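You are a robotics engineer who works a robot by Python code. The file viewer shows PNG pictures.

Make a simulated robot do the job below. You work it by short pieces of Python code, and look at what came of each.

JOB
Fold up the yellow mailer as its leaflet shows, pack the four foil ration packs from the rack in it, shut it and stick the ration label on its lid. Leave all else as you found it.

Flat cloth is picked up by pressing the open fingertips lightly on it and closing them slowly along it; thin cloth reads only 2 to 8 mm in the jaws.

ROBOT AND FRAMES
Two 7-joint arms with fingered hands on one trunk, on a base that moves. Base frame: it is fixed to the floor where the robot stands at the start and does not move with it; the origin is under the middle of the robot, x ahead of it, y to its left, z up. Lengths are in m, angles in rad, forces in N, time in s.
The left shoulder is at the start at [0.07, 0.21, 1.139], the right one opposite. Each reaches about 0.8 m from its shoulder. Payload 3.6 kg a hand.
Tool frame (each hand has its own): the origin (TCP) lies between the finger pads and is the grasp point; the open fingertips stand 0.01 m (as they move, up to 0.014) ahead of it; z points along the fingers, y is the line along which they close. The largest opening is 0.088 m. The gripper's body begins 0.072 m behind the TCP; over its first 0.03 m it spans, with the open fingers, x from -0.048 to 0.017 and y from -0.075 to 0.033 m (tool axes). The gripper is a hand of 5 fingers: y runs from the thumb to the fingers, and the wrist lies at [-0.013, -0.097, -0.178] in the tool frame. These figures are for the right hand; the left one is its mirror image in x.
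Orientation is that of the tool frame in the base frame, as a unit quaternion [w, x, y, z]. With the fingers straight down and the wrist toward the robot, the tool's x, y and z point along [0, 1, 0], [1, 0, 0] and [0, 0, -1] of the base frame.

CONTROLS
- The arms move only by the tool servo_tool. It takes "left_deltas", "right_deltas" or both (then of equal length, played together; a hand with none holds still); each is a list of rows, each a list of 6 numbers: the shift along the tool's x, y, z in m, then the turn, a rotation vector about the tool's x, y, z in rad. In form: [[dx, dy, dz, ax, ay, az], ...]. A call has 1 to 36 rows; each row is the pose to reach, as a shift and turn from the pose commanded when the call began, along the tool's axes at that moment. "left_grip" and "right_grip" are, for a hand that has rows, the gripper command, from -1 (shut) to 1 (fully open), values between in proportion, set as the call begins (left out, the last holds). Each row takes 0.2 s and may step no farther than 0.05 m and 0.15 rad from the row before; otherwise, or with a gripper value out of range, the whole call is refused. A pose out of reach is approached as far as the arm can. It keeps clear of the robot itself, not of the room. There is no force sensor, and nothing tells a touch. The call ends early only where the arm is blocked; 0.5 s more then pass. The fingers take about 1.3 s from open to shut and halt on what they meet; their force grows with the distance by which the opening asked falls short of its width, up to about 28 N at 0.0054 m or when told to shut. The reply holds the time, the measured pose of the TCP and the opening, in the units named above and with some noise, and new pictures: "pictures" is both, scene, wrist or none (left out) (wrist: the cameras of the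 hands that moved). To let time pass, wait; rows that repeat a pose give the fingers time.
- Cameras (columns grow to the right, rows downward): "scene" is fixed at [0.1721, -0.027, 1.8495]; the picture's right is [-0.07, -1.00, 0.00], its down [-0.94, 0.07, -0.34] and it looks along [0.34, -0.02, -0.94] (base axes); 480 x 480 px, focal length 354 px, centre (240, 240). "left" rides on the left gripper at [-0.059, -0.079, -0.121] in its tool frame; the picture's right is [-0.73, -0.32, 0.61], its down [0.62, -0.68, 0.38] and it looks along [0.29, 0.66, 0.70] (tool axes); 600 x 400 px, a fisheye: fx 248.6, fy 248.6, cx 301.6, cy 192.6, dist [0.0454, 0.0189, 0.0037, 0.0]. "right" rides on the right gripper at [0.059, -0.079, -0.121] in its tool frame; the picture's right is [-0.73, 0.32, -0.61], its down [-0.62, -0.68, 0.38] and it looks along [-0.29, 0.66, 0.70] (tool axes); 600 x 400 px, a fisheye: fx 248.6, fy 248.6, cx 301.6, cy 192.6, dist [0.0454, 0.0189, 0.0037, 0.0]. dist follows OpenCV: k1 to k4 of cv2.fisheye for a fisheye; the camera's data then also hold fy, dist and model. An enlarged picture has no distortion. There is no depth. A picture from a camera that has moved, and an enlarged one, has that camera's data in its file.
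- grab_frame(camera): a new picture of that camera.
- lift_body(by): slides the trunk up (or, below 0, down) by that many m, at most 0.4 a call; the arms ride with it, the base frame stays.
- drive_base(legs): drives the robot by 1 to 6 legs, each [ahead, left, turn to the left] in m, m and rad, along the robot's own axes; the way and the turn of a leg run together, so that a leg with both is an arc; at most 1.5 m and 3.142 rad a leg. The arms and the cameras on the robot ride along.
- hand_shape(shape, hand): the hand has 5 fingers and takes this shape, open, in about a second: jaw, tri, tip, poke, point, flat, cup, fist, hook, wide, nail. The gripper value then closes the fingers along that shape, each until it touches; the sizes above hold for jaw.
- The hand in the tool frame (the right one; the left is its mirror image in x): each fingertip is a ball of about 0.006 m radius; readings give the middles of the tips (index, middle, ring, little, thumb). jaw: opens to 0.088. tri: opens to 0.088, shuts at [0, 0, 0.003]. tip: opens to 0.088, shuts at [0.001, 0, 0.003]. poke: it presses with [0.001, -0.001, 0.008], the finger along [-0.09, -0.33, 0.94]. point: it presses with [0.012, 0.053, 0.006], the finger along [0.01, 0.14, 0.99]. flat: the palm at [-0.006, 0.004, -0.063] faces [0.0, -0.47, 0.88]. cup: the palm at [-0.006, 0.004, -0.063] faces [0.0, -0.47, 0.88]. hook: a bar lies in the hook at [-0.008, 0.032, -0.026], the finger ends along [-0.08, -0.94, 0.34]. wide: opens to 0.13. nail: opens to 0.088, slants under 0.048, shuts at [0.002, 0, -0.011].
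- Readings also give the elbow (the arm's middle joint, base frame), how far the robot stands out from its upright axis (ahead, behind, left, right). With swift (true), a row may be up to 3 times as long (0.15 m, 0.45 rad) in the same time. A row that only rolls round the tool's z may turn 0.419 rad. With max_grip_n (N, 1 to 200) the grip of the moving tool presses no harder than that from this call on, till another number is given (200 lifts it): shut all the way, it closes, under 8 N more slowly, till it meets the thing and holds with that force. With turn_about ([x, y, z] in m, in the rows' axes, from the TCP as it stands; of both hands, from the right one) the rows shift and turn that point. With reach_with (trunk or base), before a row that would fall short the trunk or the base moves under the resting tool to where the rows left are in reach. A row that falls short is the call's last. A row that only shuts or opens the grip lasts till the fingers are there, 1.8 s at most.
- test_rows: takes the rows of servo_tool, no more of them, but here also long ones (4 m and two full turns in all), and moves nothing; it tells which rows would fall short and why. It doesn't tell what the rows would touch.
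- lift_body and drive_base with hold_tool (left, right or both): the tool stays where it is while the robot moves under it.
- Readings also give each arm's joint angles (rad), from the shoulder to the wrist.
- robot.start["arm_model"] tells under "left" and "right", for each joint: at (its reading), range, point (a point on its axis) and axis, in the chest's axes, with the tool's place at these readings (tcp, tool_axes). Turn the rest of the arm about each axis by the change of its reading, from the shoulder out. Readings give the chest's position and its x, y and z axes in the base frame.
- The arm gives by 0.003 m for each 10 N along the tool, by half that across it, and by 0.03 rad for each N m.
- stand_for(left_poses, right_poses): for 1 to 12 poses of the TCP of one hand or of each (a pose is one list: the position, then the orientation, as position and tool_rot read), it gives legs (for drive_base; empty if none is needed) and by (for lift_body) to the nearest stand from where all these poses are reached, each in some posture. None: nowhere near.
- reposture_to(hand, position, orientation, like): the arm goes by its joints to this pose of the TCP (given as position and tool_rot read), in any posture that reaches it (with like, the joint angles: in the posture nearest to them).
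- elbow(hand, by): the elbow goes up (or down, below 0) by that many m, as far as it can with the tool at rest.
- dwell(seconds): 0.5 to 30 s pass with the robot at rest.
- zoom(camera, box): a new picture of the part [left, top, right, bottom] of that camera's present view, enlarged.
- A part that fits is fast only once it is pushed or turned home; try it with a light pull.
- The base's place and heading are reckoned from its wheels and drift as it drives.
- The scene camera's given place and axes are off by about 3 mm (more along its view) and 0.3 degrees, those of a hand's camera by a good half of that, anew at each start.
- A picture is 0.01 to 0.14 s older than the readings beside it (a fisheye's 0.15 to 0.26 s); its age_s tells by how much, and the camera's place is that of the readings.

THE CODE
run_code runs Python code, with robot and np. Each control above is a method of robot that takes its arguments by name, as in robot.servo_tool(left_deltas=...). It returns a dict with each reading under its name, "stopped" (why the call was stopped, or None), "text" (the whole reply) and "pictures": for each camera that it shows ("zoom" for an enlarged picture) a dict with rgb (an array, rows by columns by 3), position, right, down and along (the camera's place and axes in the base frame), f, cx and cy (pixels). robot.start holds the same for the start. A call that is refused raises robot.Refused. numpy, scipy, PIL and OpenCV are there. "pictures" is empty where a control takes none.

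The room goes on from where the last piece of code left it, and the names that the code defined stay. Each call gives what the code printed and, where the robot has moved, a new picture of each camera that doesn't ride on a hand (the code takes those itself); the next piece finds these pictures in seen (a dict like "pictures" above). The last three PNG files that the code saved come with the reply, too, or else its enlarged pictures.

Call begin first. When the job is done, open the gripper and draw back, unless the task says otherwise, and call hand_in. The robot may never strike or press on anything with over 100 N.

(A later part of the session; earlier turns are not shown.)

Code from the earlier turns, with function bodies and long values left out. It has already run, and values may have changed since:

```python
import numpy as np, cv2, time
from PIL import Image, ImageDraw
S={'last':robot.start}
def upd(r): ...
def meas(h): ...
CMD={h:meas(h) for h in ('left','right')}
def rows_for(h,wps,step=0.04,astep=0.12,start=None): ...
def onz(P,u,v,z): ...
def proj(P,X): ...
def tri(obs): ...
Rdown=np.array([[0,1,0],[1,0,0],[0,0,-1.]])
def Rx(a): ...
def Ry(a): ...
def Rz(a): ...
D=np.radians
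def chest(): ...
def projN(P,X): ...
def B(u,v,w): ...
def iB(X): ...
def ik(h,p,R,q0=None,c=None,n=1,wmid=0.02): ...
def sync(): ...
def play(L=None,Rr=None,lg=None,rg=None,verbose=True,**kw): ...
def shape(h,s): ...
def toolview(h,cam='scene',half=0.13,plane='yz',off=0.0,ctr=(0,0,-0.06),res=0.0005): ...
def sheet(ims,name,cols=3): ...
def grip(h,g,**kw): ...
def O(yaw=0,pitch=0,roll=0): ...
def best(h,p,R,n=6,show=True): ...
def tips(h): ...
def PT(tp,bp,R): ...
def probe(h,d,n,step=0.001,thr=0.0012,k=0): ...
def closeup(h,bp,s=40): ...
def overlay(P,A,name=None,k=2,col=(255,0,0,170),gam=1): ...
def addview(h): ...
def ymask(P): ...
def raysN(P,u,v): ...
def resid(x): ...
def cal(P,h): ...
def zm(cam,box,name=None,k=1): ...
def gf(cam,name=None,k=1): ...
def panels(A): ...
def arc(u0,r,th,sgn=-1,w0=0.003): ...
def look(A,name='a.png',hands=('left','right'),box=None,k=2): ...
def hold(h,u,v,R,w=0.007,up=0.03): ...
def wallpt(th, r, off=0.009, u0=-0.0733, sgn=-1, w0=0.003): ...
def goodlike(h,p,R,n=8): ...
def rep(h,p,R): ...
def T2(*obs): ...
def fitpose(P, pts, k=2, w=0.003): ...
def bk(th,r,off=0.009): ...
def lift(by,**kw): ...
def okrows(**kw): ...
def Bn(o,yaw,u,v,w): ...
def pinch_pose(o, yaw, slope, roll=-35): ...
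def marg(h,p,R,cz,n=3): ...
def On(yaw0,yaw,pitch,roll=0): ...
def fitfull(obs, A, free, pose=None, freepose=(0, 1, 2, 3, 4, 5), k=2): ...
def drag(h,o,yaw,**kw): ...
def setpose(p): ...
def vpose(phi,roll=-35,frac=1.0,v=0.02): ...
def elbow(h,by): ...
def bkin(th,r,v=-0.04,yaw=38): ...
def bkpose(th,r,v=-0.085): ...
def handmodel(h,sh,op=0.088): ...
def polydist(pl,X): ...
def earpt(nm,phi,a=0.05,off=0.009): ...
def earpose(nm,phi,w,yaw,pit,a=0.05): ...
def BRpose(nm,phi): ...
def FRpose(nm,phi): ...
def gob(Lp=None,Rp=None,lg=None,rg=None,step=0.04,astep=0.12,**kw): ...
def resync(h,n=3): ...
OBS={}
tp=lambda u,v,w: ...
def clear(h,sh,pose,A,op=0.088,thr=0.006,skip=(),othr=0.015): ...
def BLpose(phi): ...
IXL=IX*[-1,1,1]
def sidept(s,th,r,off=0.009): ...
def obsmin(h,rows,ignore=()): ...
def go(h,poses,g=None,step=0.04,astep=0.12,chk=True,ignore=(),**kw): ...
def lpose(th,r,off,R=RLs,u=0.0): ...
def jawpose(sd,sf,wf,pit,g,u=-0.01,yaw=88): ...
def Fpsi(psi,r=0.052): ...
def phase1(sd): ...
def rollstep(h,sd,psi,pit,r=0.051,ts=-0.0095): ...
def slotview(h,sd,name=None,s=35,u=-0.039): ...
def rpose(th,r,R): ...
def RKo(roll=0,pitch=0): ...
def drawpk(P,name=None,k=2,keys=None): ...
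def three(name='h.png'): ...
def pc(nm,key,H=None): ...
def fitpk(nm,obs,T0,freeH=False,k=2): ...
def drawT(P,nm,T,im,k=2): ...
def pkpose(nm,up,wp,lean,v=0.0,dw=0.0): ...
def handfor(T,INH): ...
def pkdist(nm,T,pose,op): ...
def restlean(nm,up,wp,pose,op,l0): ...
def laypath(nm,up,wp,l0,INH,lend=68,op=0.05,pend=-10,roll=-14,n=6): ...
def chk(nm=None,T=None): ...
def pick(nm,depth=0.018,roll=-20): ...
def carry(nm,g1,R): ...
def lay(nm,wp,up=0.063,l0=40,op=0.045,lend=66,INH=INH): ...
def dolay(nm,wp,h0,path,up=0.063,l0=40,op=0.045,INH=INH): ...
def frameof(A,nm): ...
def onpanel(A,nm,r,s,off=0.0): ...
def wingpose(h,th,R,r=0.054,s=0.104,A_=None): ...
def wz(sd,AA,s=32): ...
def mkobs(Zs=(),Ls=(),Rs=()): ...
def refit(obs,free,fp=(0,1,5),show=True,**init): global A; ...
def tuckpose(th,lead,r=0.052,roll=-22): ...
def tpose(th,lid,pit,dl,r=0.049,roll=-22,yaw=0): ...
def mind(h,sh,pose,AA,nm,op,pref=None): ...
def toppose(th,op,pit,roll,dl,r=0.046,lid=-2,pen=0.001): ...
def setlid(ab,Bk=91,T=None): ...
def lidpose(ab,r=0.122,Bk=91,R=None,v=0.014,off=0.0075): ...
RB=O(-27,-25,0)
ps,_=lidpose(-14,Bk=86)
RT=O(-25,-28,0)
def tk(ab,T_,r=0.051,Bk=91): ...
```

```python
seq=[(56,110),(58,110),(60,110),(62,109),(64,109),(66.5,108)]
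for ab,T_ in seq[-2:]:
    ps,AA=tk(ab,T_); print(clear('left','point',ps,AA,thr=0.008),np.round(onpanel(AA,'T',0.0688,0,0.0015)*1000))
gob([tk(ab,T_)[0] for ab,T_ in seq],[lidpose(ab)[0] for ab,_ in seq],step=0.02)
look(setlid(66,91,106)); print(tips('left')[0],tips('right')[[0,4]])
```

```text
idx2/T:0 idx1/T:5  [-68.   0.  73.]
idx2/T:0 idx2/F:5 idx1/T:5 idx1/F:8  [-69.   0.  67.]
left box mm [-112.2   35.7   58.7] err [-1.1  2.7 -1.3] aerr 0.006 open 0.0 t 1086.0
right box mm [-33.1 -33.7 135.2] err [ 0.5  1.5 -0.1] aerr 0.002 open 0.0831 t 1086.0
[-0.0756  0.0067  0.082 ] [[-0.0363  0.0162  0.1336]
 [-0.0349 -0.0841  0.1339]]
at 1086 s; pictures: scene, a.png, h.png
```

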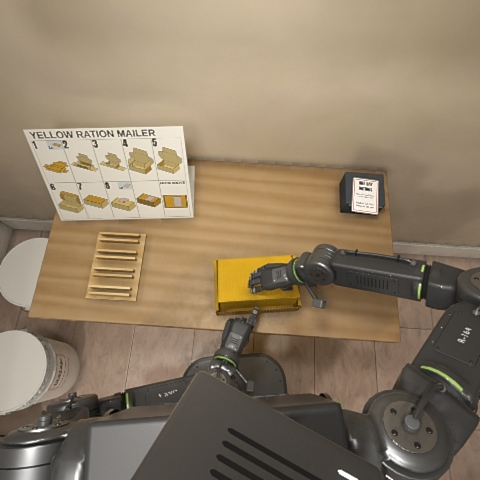

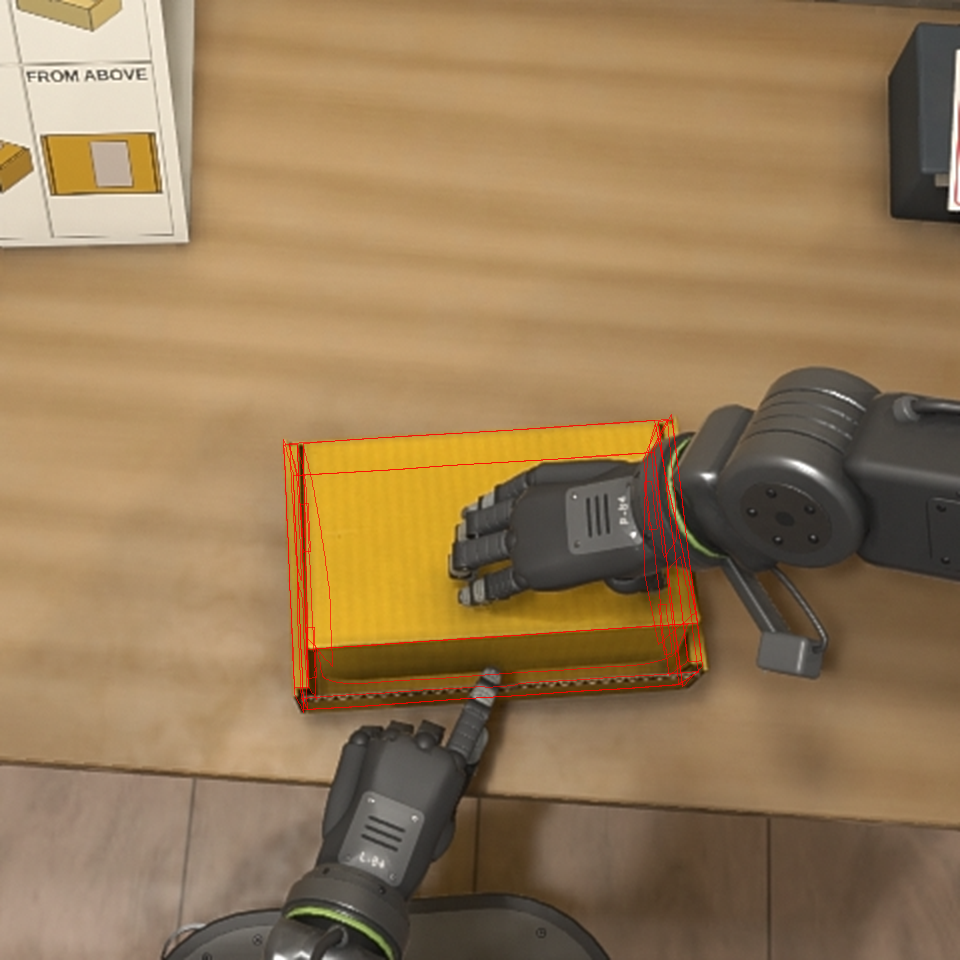

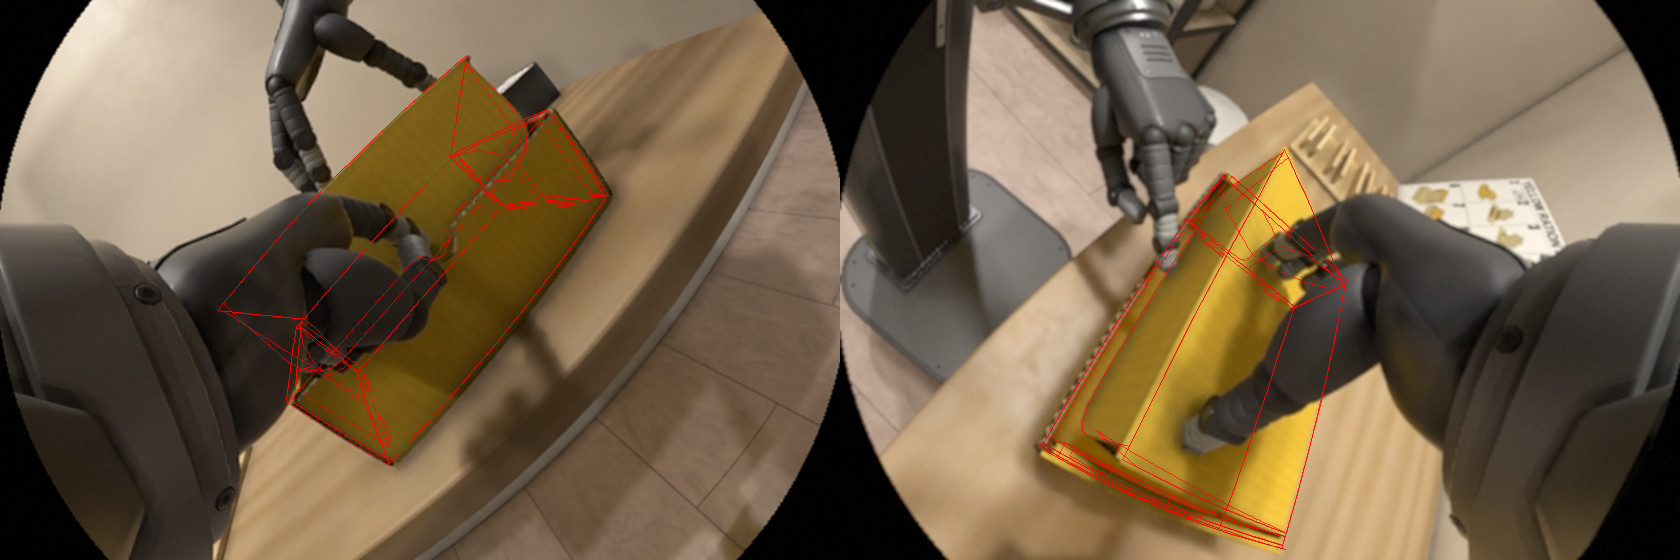

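```python
go('left',[PT(IXL,(-0.084,0.002,0.087),RT),PT(IXL,(-0.105,0.004,0.092),RT)],step=0.005)
go('right',[lidpose(ab)[0] for ab in (70,73,76,80)],step=0.005)
look(setlid(80,91,98)); print(tips('right')[[0,1,4]])
```

```text
left box mm [-145.4   36.7   67. ] err [-2.3  1.7  0.4] aerr 0.004 open 0.0806 t 1088.2
right box mm [-45.  -35.4 108.2] err [-1.4 -0.3 -0.1] aerr 0.002 open 0.0809 t 1091.2
[[-0.0502  0.0062  0.103 ]
 [-0.0342  0.0141  0.1049]
 [-0.0474 -0.0848  0.1073]]
at 1094 s; pictures: scene, a.png, h.png
```

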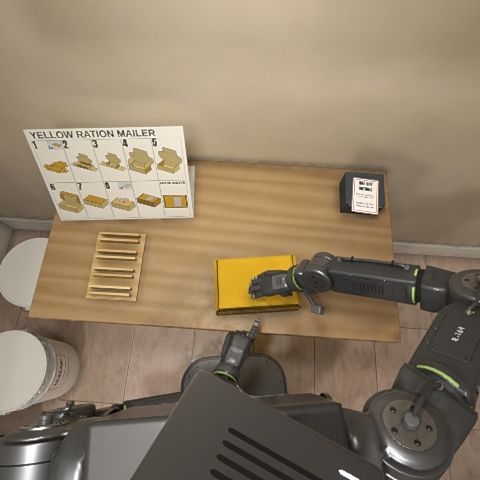

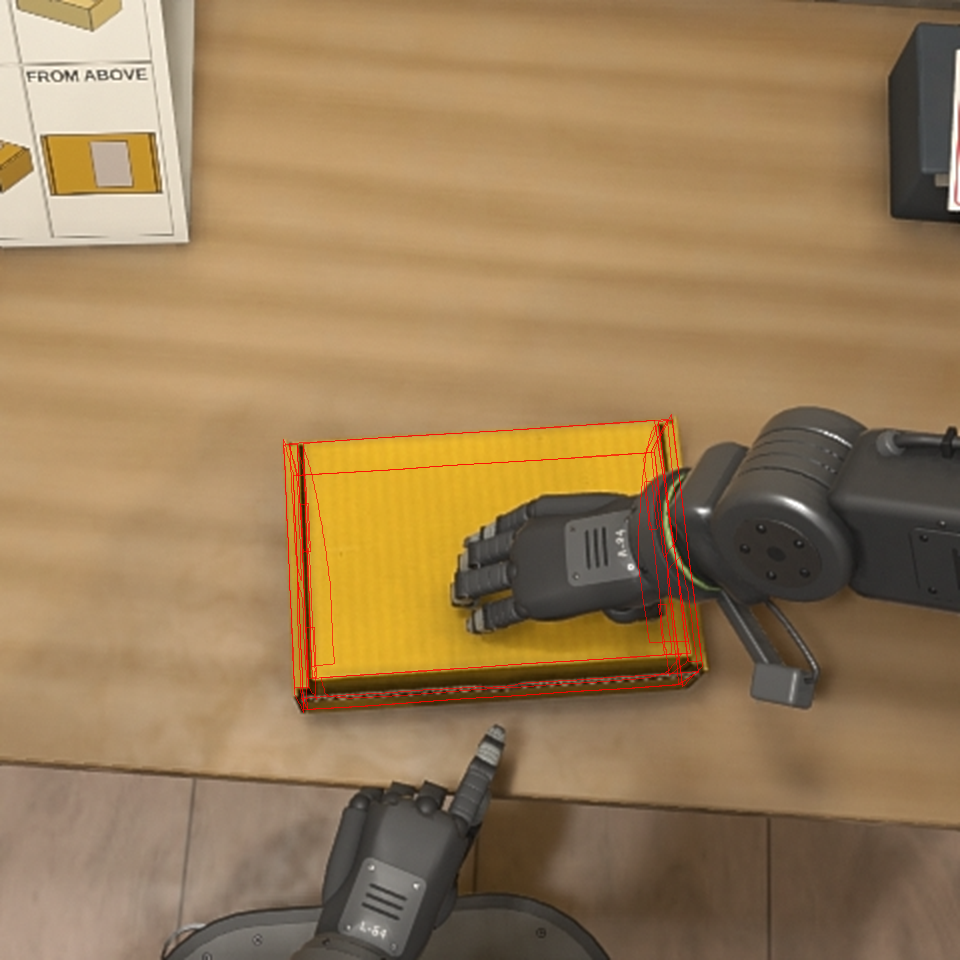

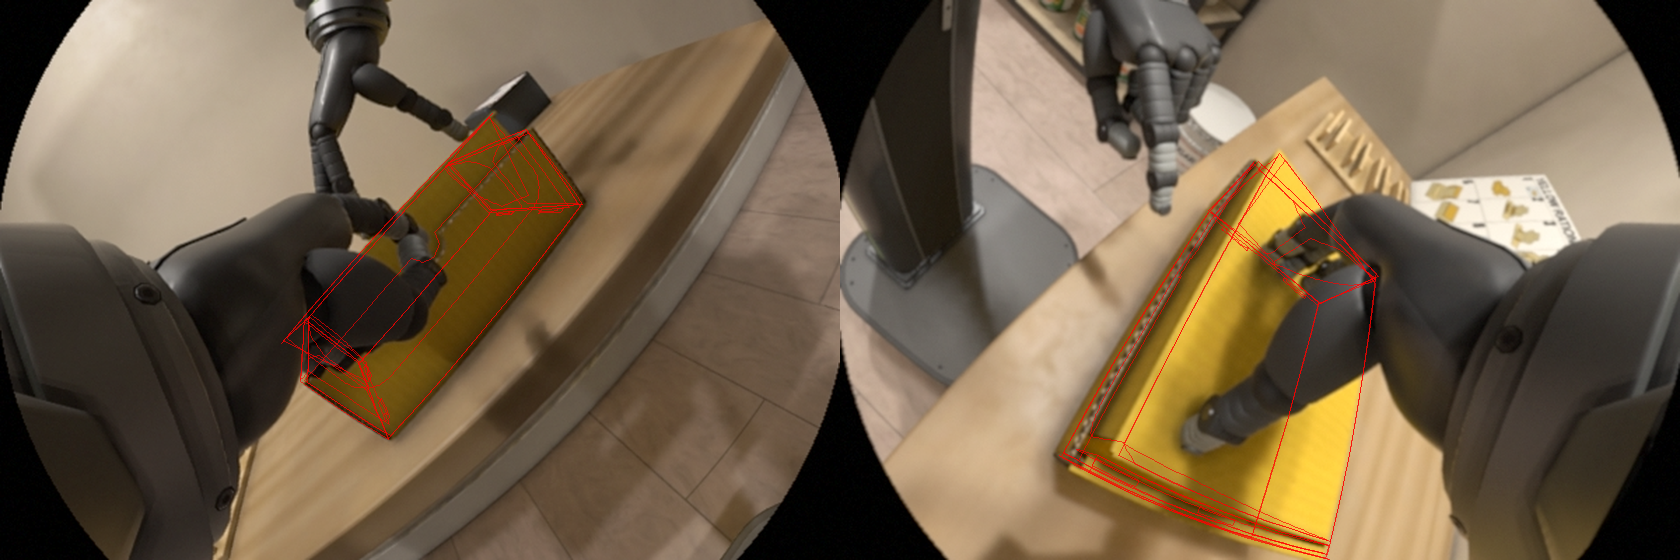

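```python
for ab in (84,87,90,91.5):
    go('right',[lidpose(ab)[0]],step=0.004); print(ab,np.round(tips('right')[[0,1,4],2]*1000,1))
look(setlid(90,91,90))
```

```text
right box mm [-46.9 -34.7  99.8] err [-1.6  0.4 -0.2] aerr 0.002 open 0.0806 t 1097.2
84 [97.8 96.5 98.9]
right box mm [-47.1 -35.3  94.5] err [-0.9 -0.2  0.9] aerr 0.002 open 0.0808 t 1098.9
87 [92.5 91.2 92.6]
right box mm [-48.4 -34.9  88.1] err [-1.7  0.2  0.9] aerr 0.002 open 0.0808 t 1100.6
90 [86.1 84.7 86.2]
right box mm [-48.  -34.8  85.8] err [-1.1  0.3  1.7] aerr 0.002 open 0.0795 t 1102.1
91.5 [83.8 83.  83.9]
at 1105 s; pictures: scene, a.png, h.png
```

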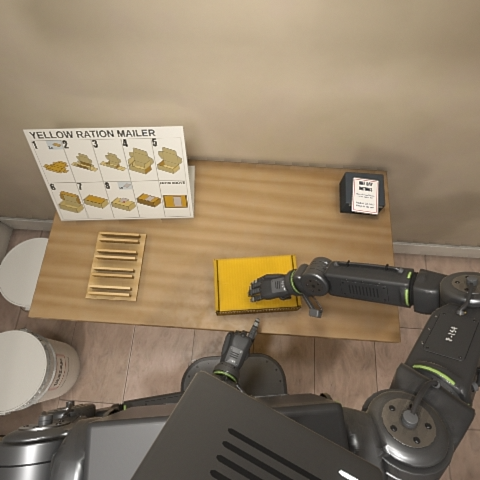

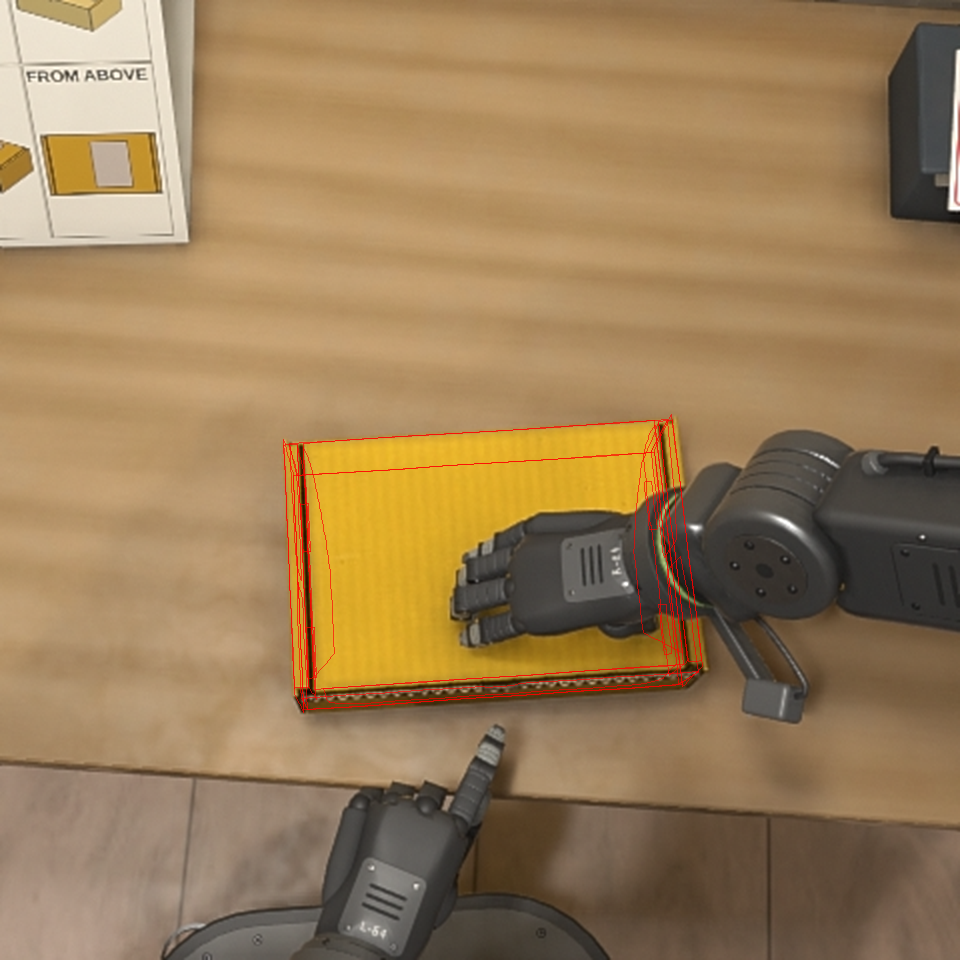

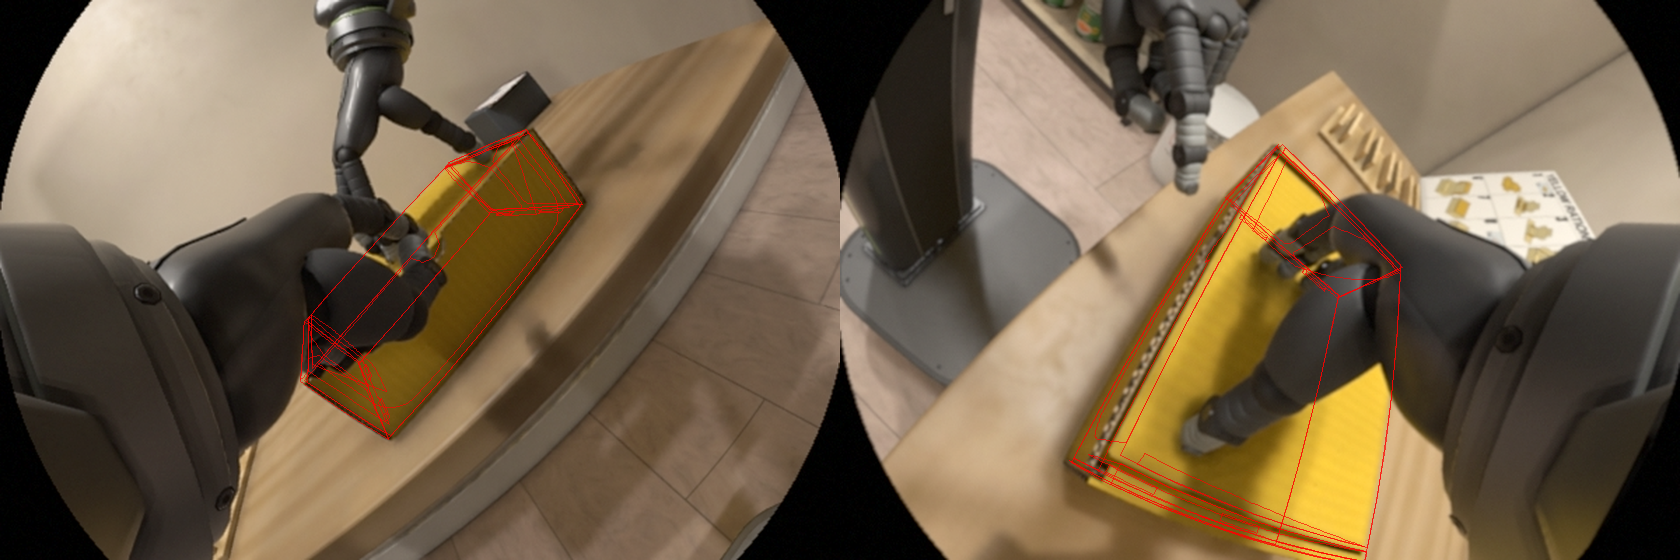

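```python
go('right',[lidpose(93)[0]],step=0.004); print(np.round(tips('right')[[0,1,4],2]*1000,1))
upd(robot.dwell(seconds=12))
p_,R_=CMD['right']; q=iB(p_)
go('right',[(B(q[0],q[1],0.105),R_)],step=0.003)
go('right',[(B(q[0],q[1],0.14),R_),(B(-0.03,-0.18,0.15),O(70))],step=0.03)
A=setlid(90,91,90); look(A)
```

```text
right box mm [-49.  -34.1  84.1] err [-2.   1.1  3.2] aerr 0.009 open 0.0806 t 1107.7
[82.4 81.  81.9]
right box mm [-48.5 -35.2 104.7] err [-1.5 -0.1 -0.3] aerr 0.005 open 0.0809 t 1123.1
right box mm [ -31.3 -181.   151.3] err [-1.3 -1.   1.3] aerr 0.007 open 0.0809 t 1125.9
at 1128 s; pictures: scene, a.png, h.png
```

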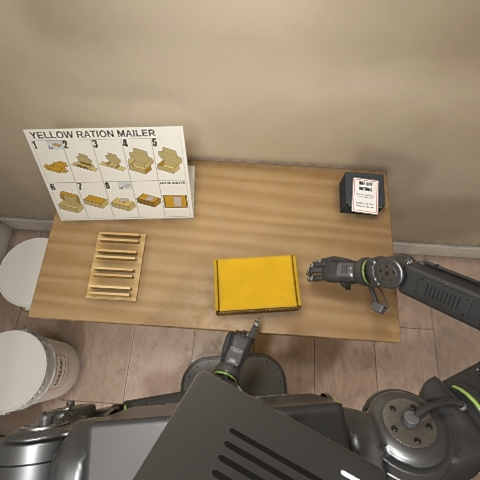

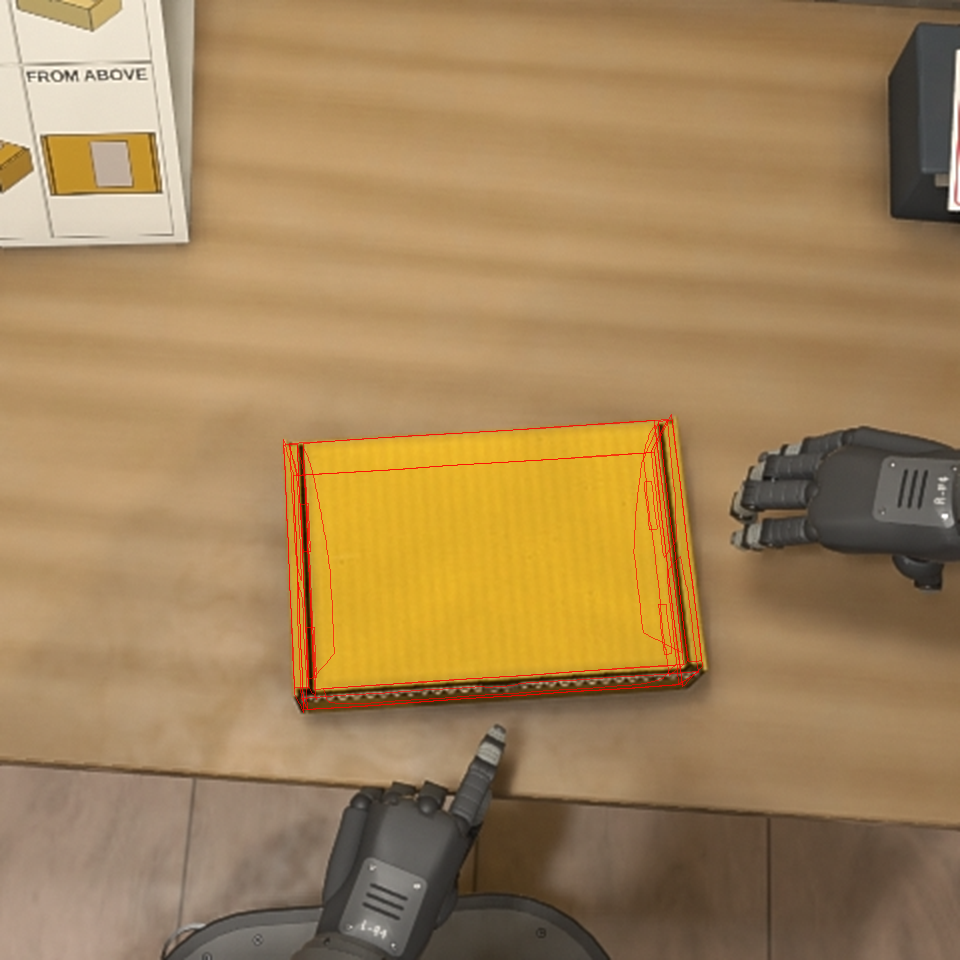

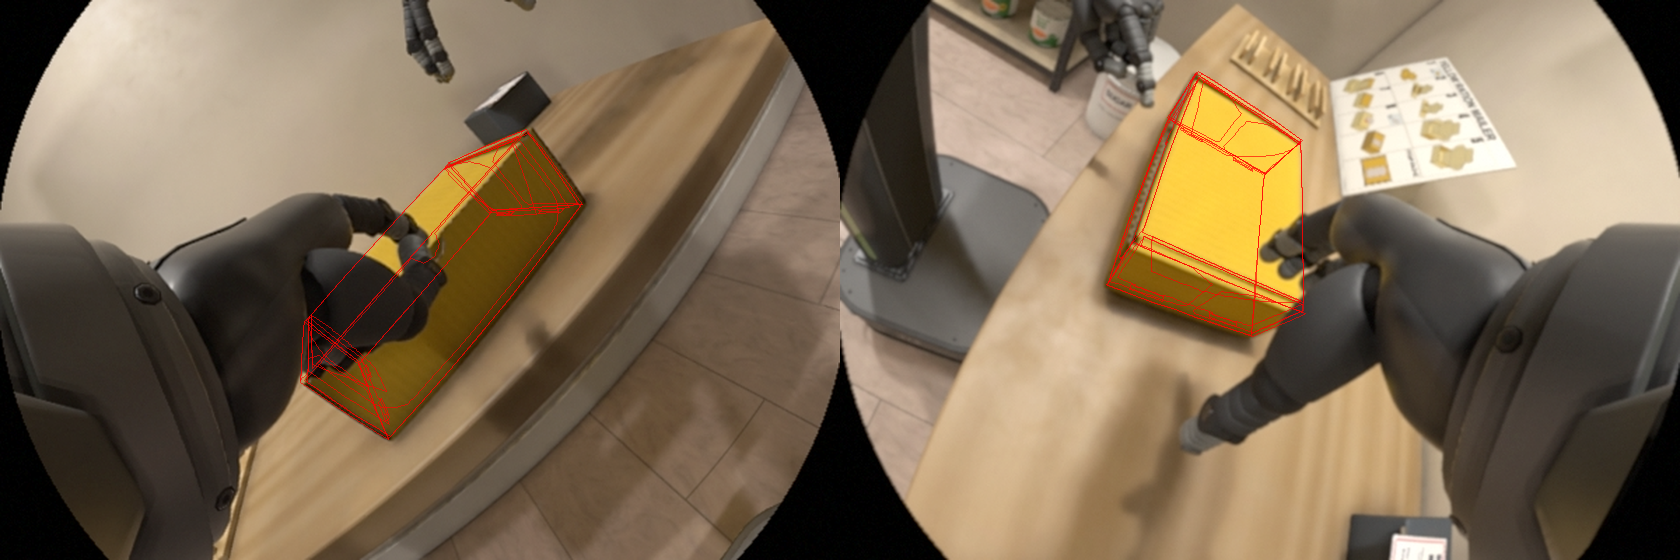

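```python
P=S['left']; c=proj(P,B(-0.07,-0.08,0.075)); a=zm('left',[c[0]-40,c[1]-40,c[0]+40,c[1]+40])
P=S['right']; c=proj(P,B(-0.04,-0.09,0.075)); b=zm('right',[c[0]-45,c[1]-45,c[0]+45,c[1]+45])
sheet([Image.fromarray(a['rgb']),Image.fromarray(b['rgb'])],'s.png',2)
DZ=zm('scene',[330,160,395,225]); Image.fromarray(DZ['rgb']).resize((960,960),Image.LANCZOS).save('d.png'); print(DZ['rgb'].shape)
# label place on the leaflet
H=cv2.getPerspectiveTransform(np.float32([[269,220],[457,107],[497,230],[318,340]]),np.float32([[-116.4,74.8],[116.4,74.8],[116.4,-74.8],[-116.4,-74.8]]))
print(cv2.perspectiveTransform(np.float32([[[354,187],[415,151],[448,244],[389,280]]]),H))
```

```text
(480, 480, 3)
[[[-18.9251  57.277 ]
  [ 56.9978  56.5285]
  [ 57.9312 -57.8756]
  [-18.5348 -57.6984]]]
at 1132 s; pictures: s.png, d.png
```

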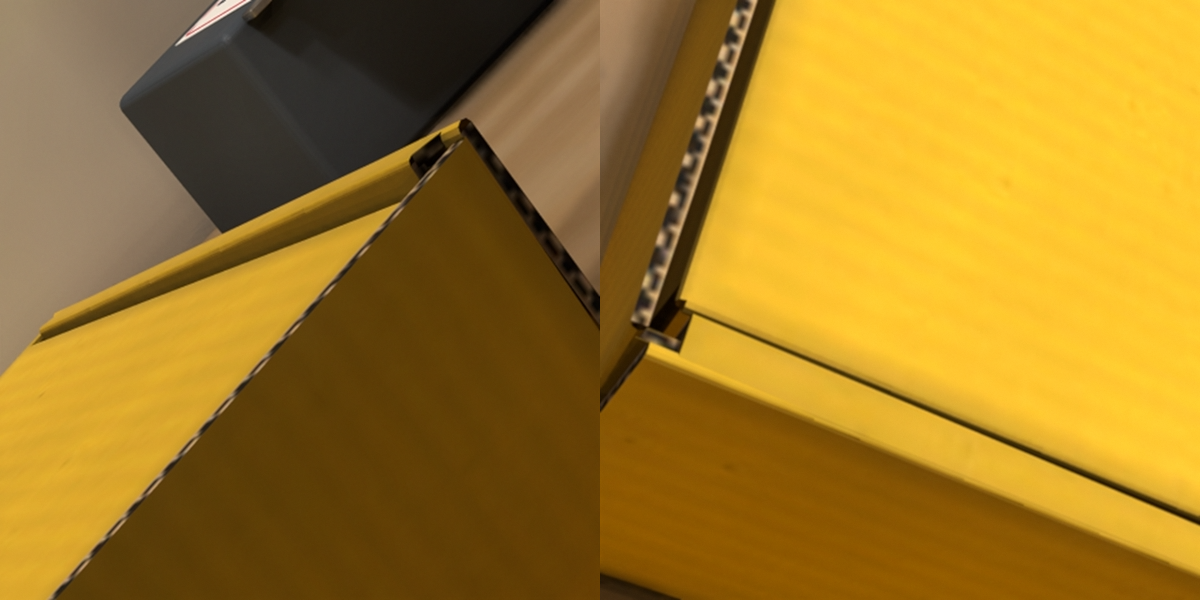

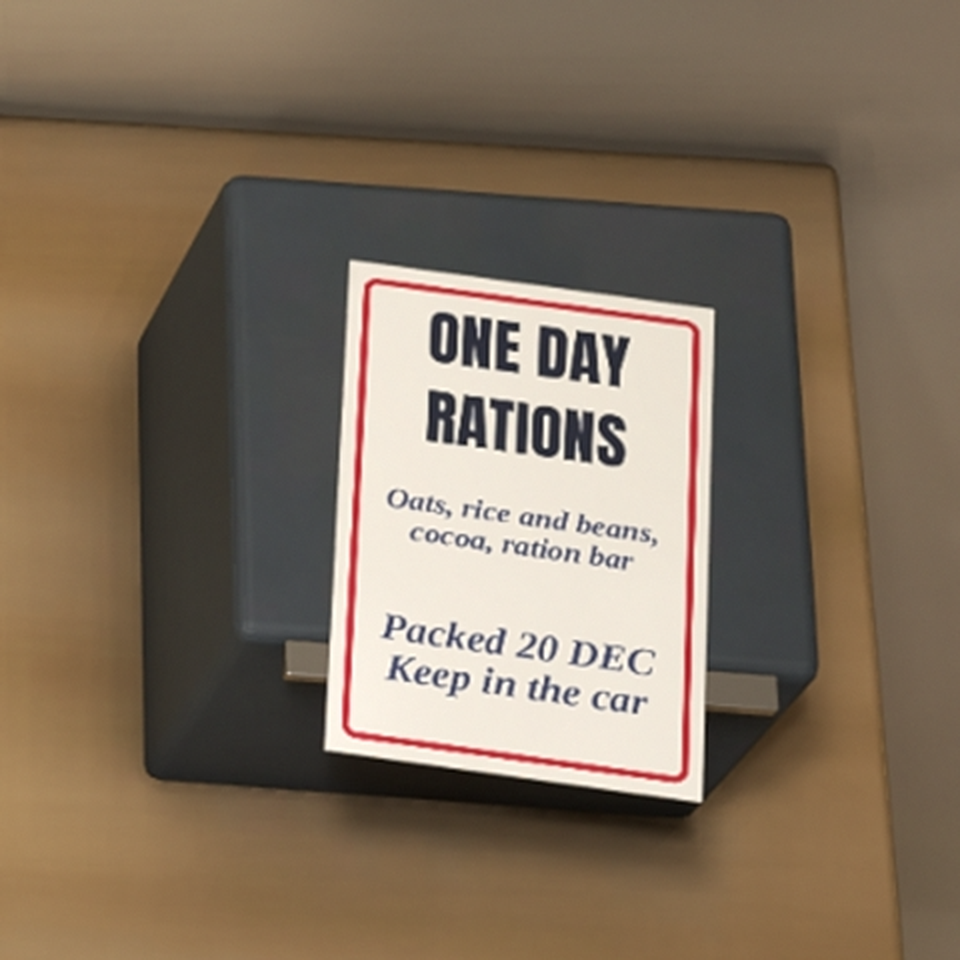

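```python
LC={'FL':(350,260),'FR':(715,308),'NR':(702,802),'NL':(324,750)}
for k,(c,r) in LC.items(): print(k,np.round(onz(DZ,c/2,r/2,0.89),4))
print('plate',np.round(onz(DZ,285/2,680/2,0.89),4),np.round(onz(DZ,778/2,714/2,0.89),4),'front',np.round(onz(DZ,240/2,638/2,0.89),4),np.round(onz(DZ,818/2,672/2,0.89),4))
go('left',[PT(IXL,(-0.12,0.06,0.13),O(-35,-25,0)),PT(IXL,(-0.05,0.17,0.17),O(-55,-15,0))])
```

```text
FL [ 0.6899 -0.4158  0.89  ]
FR [ 0.6735 -0.4889  0.89  ]
NR [ 0.564  -0.4637  0.89  ]
NL [ 0.5806 -0.3907  0.89  ]
plate [ 0.5964 -0.3856  0.89  ] [ 0.5819 -0.4827  0.89  ] front [ 0.6062 -0.3782  0.89  ] [ 0.5905 -0.4927  0.89  ]
left box mm [-72.5 221.3 154.6] err [-2.4  1.7 -1.4] aerr 0.004 open 0.0806 t 1136.1
at 1137 s; pictures: scene
```

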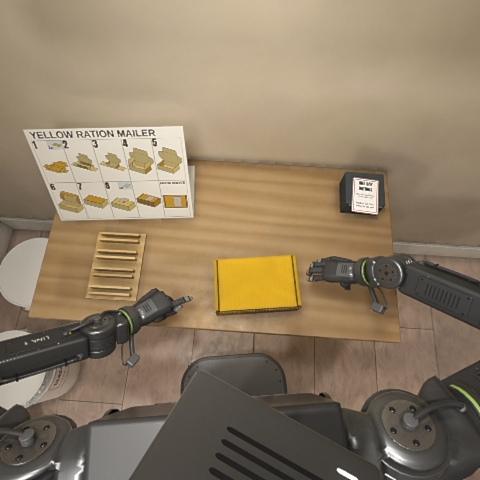

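```python
lift(-0.09,hold_tool='both')
shape('right','tri')
LY=D(-12.8)
def RL(pit,roll=0,yaw=None): return Rz(LY if yaw is None else yaw)@Rdown@Rx(D(pit))@Ry(D(roll))
for roll in (0,10,20):
    for nm,p,R in [('pick',np.array([0.58,-0.429,0.89]),RL(-68,roll)),('place',B(-0.047,-0.019,0.115),O(0,-68,roll))]:
        b=best('right',p,R,show=False); print(roll,nm,[(round(x[1],2),np.round(x[2],1).tolist(),np.round(x[3],2).tolist()) for x in b[:2]])
print(S['last']['right_joint angles'])
print(okrows(right=rows_for('right',[(np.array([0.42,-0.34,0.98]),O(35,-20,0)),(np.array([0.50,-0.41,0.94]),RL(-55,8)),(np.array([0.58,-0.429,0.89]),RL(-68,8))],0.04,0.12)))
```

```text
[0.0014, -0.0007, 1.2747] None [array([-1.8,  1. ,  1.2]), array([-0.9,  0.3,  1.2])]
right tri [[0.0081, 0.0483, 0.0019], [-0.0076, 0.0499, 0.0034], [-0.0208, -0.0057, -0.0443], [-0.0309, -0.0083, -0.0466], [0.0004, -0.0509, 0.001]] 0.0854 None
0 pick [(np.float64(0.75), [0.1, 0.5, -0.1, 1.0, 0.6, 0.7, -0.1], [0.13, -0.34, 1.0]), (np.float64(0.5), [0.2, 0.7, -0.7, 1.0, 1.3, 0.9, -0.3], [0.15, -0.4, 1.05])]
0 place [(np.float64(0.51), [-0.6, 0.2, -0.4, 1.9, 0.6, 0.8, -0.7], [-0.09, -0.24, 1.02]), (np.float64(0.5), [-0.5, 0.3, -0.6, 1.9, 0.9, 0.9, -0.9], [-0.06, -0.3, 1.01])]
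10 pick [(np.float64(0.7), [0.1, 0.5, -0.1, 1.0, 0.3, 0.7, 0.3], [0.14, -0.35, 1.01]), (np.float64(0.51), [0.3, 0.7, -0.7, 1.0, 1.1, 0.9, -0.0], [0.15, -0.4, 1.05])]
10 place [(np.float64(0.55), [-0.6, 0.3, -0.5, 1.9, 0.6, 0.7, -0.5], [-0.08, -0.29, 1.02]), (np.float64(0.52), [-0.5, 0.5, -0.7, 1.9, 0.9, 0.9, -0.8], [-0.04, -0.34, 1.02])]
20 pick [(np.float64(0.54), [0.2, 0.5, -0.1, 0.8, 0.1, 0.9, 0.6], [0.16, -0.36, 1.02]), (np.float64(0.46), [0.3, 0.7, -0.6, 0.8, 0.7, 1.0, 0.4], [0.17, -0.39, 1.05])]
20 place [(np.float64(0.58), [-0.6, 0.4, -0.5, 1.9, 0.5, 0.7, -0.3], [-0.06, -0.32, 1.02]), (np.float64(0.51), [-0.4, 0.6, -0.8, 1.9, 0.9, 0.9, -0.6], [-0.01, -0.38, 1.03])]
[1.169, 1.501, -1.677, 2.129, 1.784, -0.649, -0.864]
True
at 1142 s; pictures: scene
```

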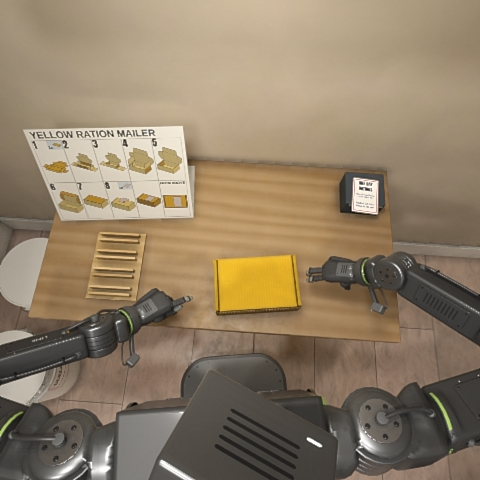

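```python
go('right',[(np.array([0.42,-0.34,0.98]),O(35,-20,0)),(np.array([0.50,-0.41,0.945]),RL(-50,0))],g=-0.35)
print(S['last']['right_joint angles'],S['last']['right_elbow'],np.round(np.array(S['last']['right_fingertips'])*1000,1))
P=gf('right'); c=proj(P,np.array([0.62,-0.438,0.885])); s=75
R1=zm('right',[c[0]-s,c[1]-s,c[0]+s,c[1]+s]); Image.fromarray(R1['rgb']).resize((1200,1200),Image.LANCZOS).save('r.png'); Image.fromarray(P['rgb']).save('h.png'); print(R1['rgb'].shape)
```

```text
right box mm [ 110.4 -318.4  146.6] err [-0.6 -0.2  1.6] aerr 0.005 open 0.0293 t 1147.3
[-0.248, 0.227, 0.368, 1.852, 0.618, -0.183, -0.314] [0.0239, -0.288, 0.9808] [[  7.6  19.7   3.4]
 [ -6.8  20.8   2.8]
 [-20.7  -6.2 -45.5]
 [-30.9  -7.2 -51.7]
 [ -0.9 -21.5   1.8]]
(600, 600, 3)
at 1147 s; pictures: scene, r.png, h.png
```

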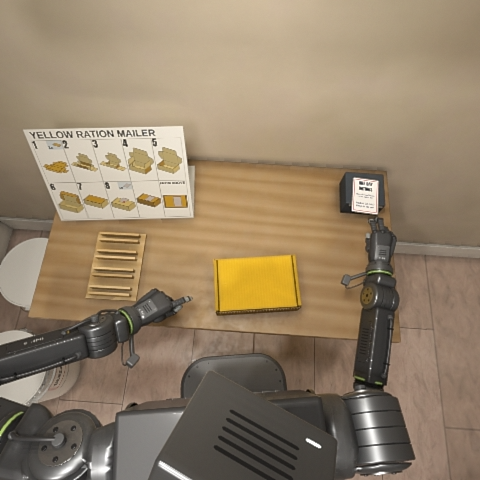

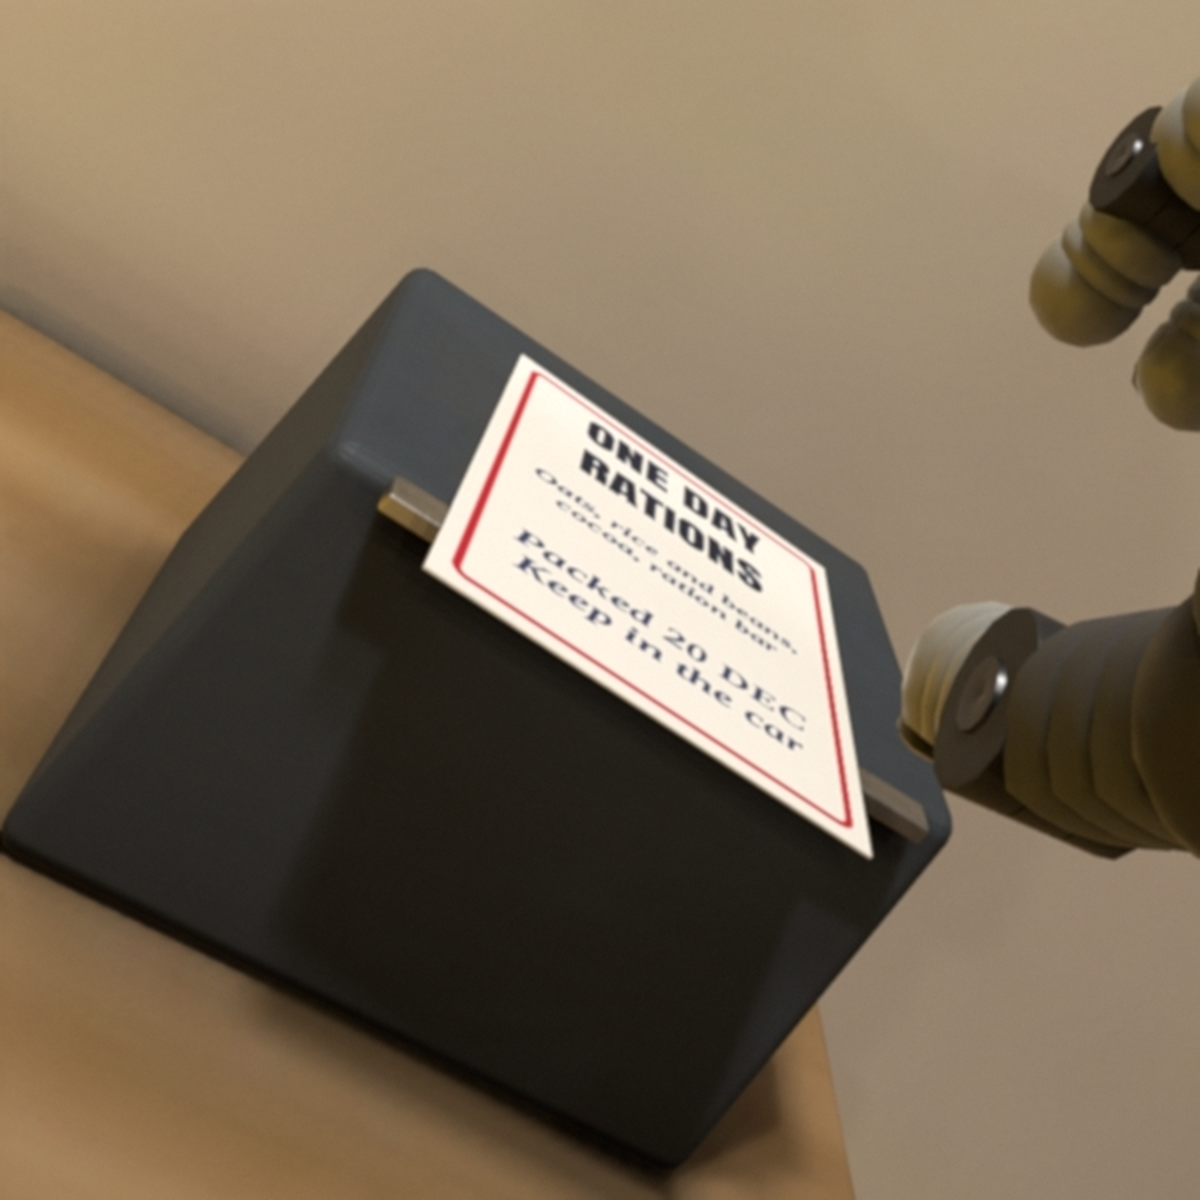

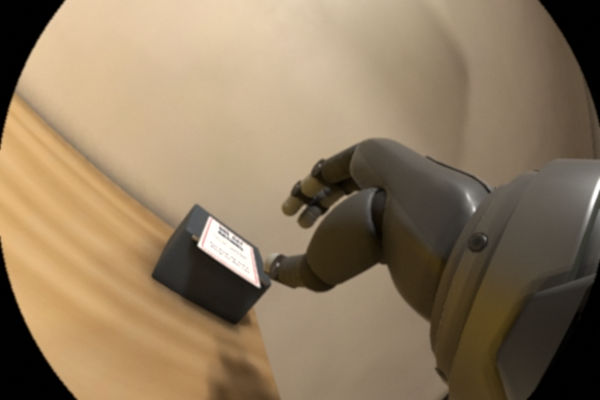

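```python
LR={'FL':(522,353),'FR':(825,569),'NR':(873,858),'NL':(423,568)}
LB={}
for k in LC:
    X,e=tri([(DZ,LC[k][0]/2,LC[k][1]/2),(R1,LR[k][0]/2,LR[k][1]/2)]); LB[k]=X; print(k,np.round(X,4),np.round(e,4))
for a,b in [((285,677),(380,499)),((778,711),(927,829))]:
    X,e=tri([(DZ,a[0]/2,a[1]/2),(R1,b[0]/2,b[1]/2)]); print('plate',np.round(X,4),np.round(e,4))
NC=(LB['NL']+LB['NR'])/2; FC=(LB['FL']+LB['FR'])/2; d=FC-NC; print(NC,np.linalg.norm(d),np.degrees(np.arctan2(d[1],d[0])),np.linalg.norm(LB['NL']-LB['NR']))
print(S['last']['right_elbow'])
```

```text
FL [ 0.6977 -0.4222  0.8755] [0.0005 0.0005]
FR [ 0.6811 -0.4966  0.8752] [0.0005 0.0005]
NR [ 0.57   -0.4708  0.8751] [0.0004 0.0004]
NL [ 0.5871 -0.3968  0.8747] [0.0003 0.0003]
plate [ 0.6044 -0.392   0.8733] [0. 0.]
plate [ 0.5892 -0.4903  0.8746] [0.0001 0.0001]
[ 0.5785 -0.4338  0.8749] 0.11377095943447758 -13.003249799183465 0.07595046740514443
[0.0239, -0.288, 0.9808]
at 1147 s; pictures: none, as the robot has not moved
```

```python
LY=D(-13.0); ax=np.array([np.cos(LY),np.sin(LY),0])
OBS['dispTop']=(np.array([[0.604,-0.392,0.874],[0.729,-0.403,0.874],[0.711,-0.52,0.874],[0.588,-0.495,0.874]]),0.002)
for k in ('dispFront','dispSide'):
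    a,t=OBS[k]; a=np.array(a); a[a[:,2]>0.85,2]=0.874; OBS[k]=(a,t)
RP=RL(-66); gp=NC+ax*0.0095+[0,0,0.0018]
print(clear('right','tri',(gp,RP),A,op=0.029,thr=0.03))
go('right',[(gp-ax*0.04+[0,0,0.012],RP)],step=0.02)
go('right',[(gp-ax*0.02,RP)],step=0.01)
print(meas('right')[0]-CMD['right'][0])
go('right',[(gp,RP)],step=0.005,ignore=('dispTop',))
print(meas('right')[0]-gp,S['last']['right_elbow'],S['last']['right_joint angles'])
def lv(name='r.png',s=60,pt=None):
    P=gf('right'); c=proj(P,meas('right')[0]+ax*0.02 if pt is None else pt); Q=zm('right',[c[0]-s,c[1]-s,c[0]+s,c[1]+s]); im=Image.fromarray(Q['rgb']).resize((900,900),Image.LANCZOS); im.save(name); return Q
lv(); PL=gf('left'); Image.fromarray(PL['rgb']).resize((1200,800)).save('l.png')
Q=zm('scene',[330,160,405,235]); Image.fromarray(Q['rgb']).resize((960,960),Image.LANCZOS).save('d.png')
```

```text
wrist1/table:19 **idx2/dispTop:12 **idx2/dispFront:13
right box mm [ 159.3 -332.8   91. ] err [-0.6  2.   2.3] aerr 0.003 open 0.0293 t 1148.7
right box mm [ 179.4 -338.    78.1] err [-0.   1.2  1.4] aerr 0.003 open 0.0293 t 1149.8
[-0.      0.0012  0.0014]
right box mm [ 198.2 -342.9   78.9] err [-0.7  0.7  2.2] aerr 0.005 open 0.0293 t 1151.9
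[-0.0007  0.0007  0.0022] [0.1389, -0.3423, 1.0039] [0.141, 0.454, -0.099, 0.988, 0.576, 0.648, -0.058]
at 1152 s; pictures: scene, r.png, l.png, d.png
```

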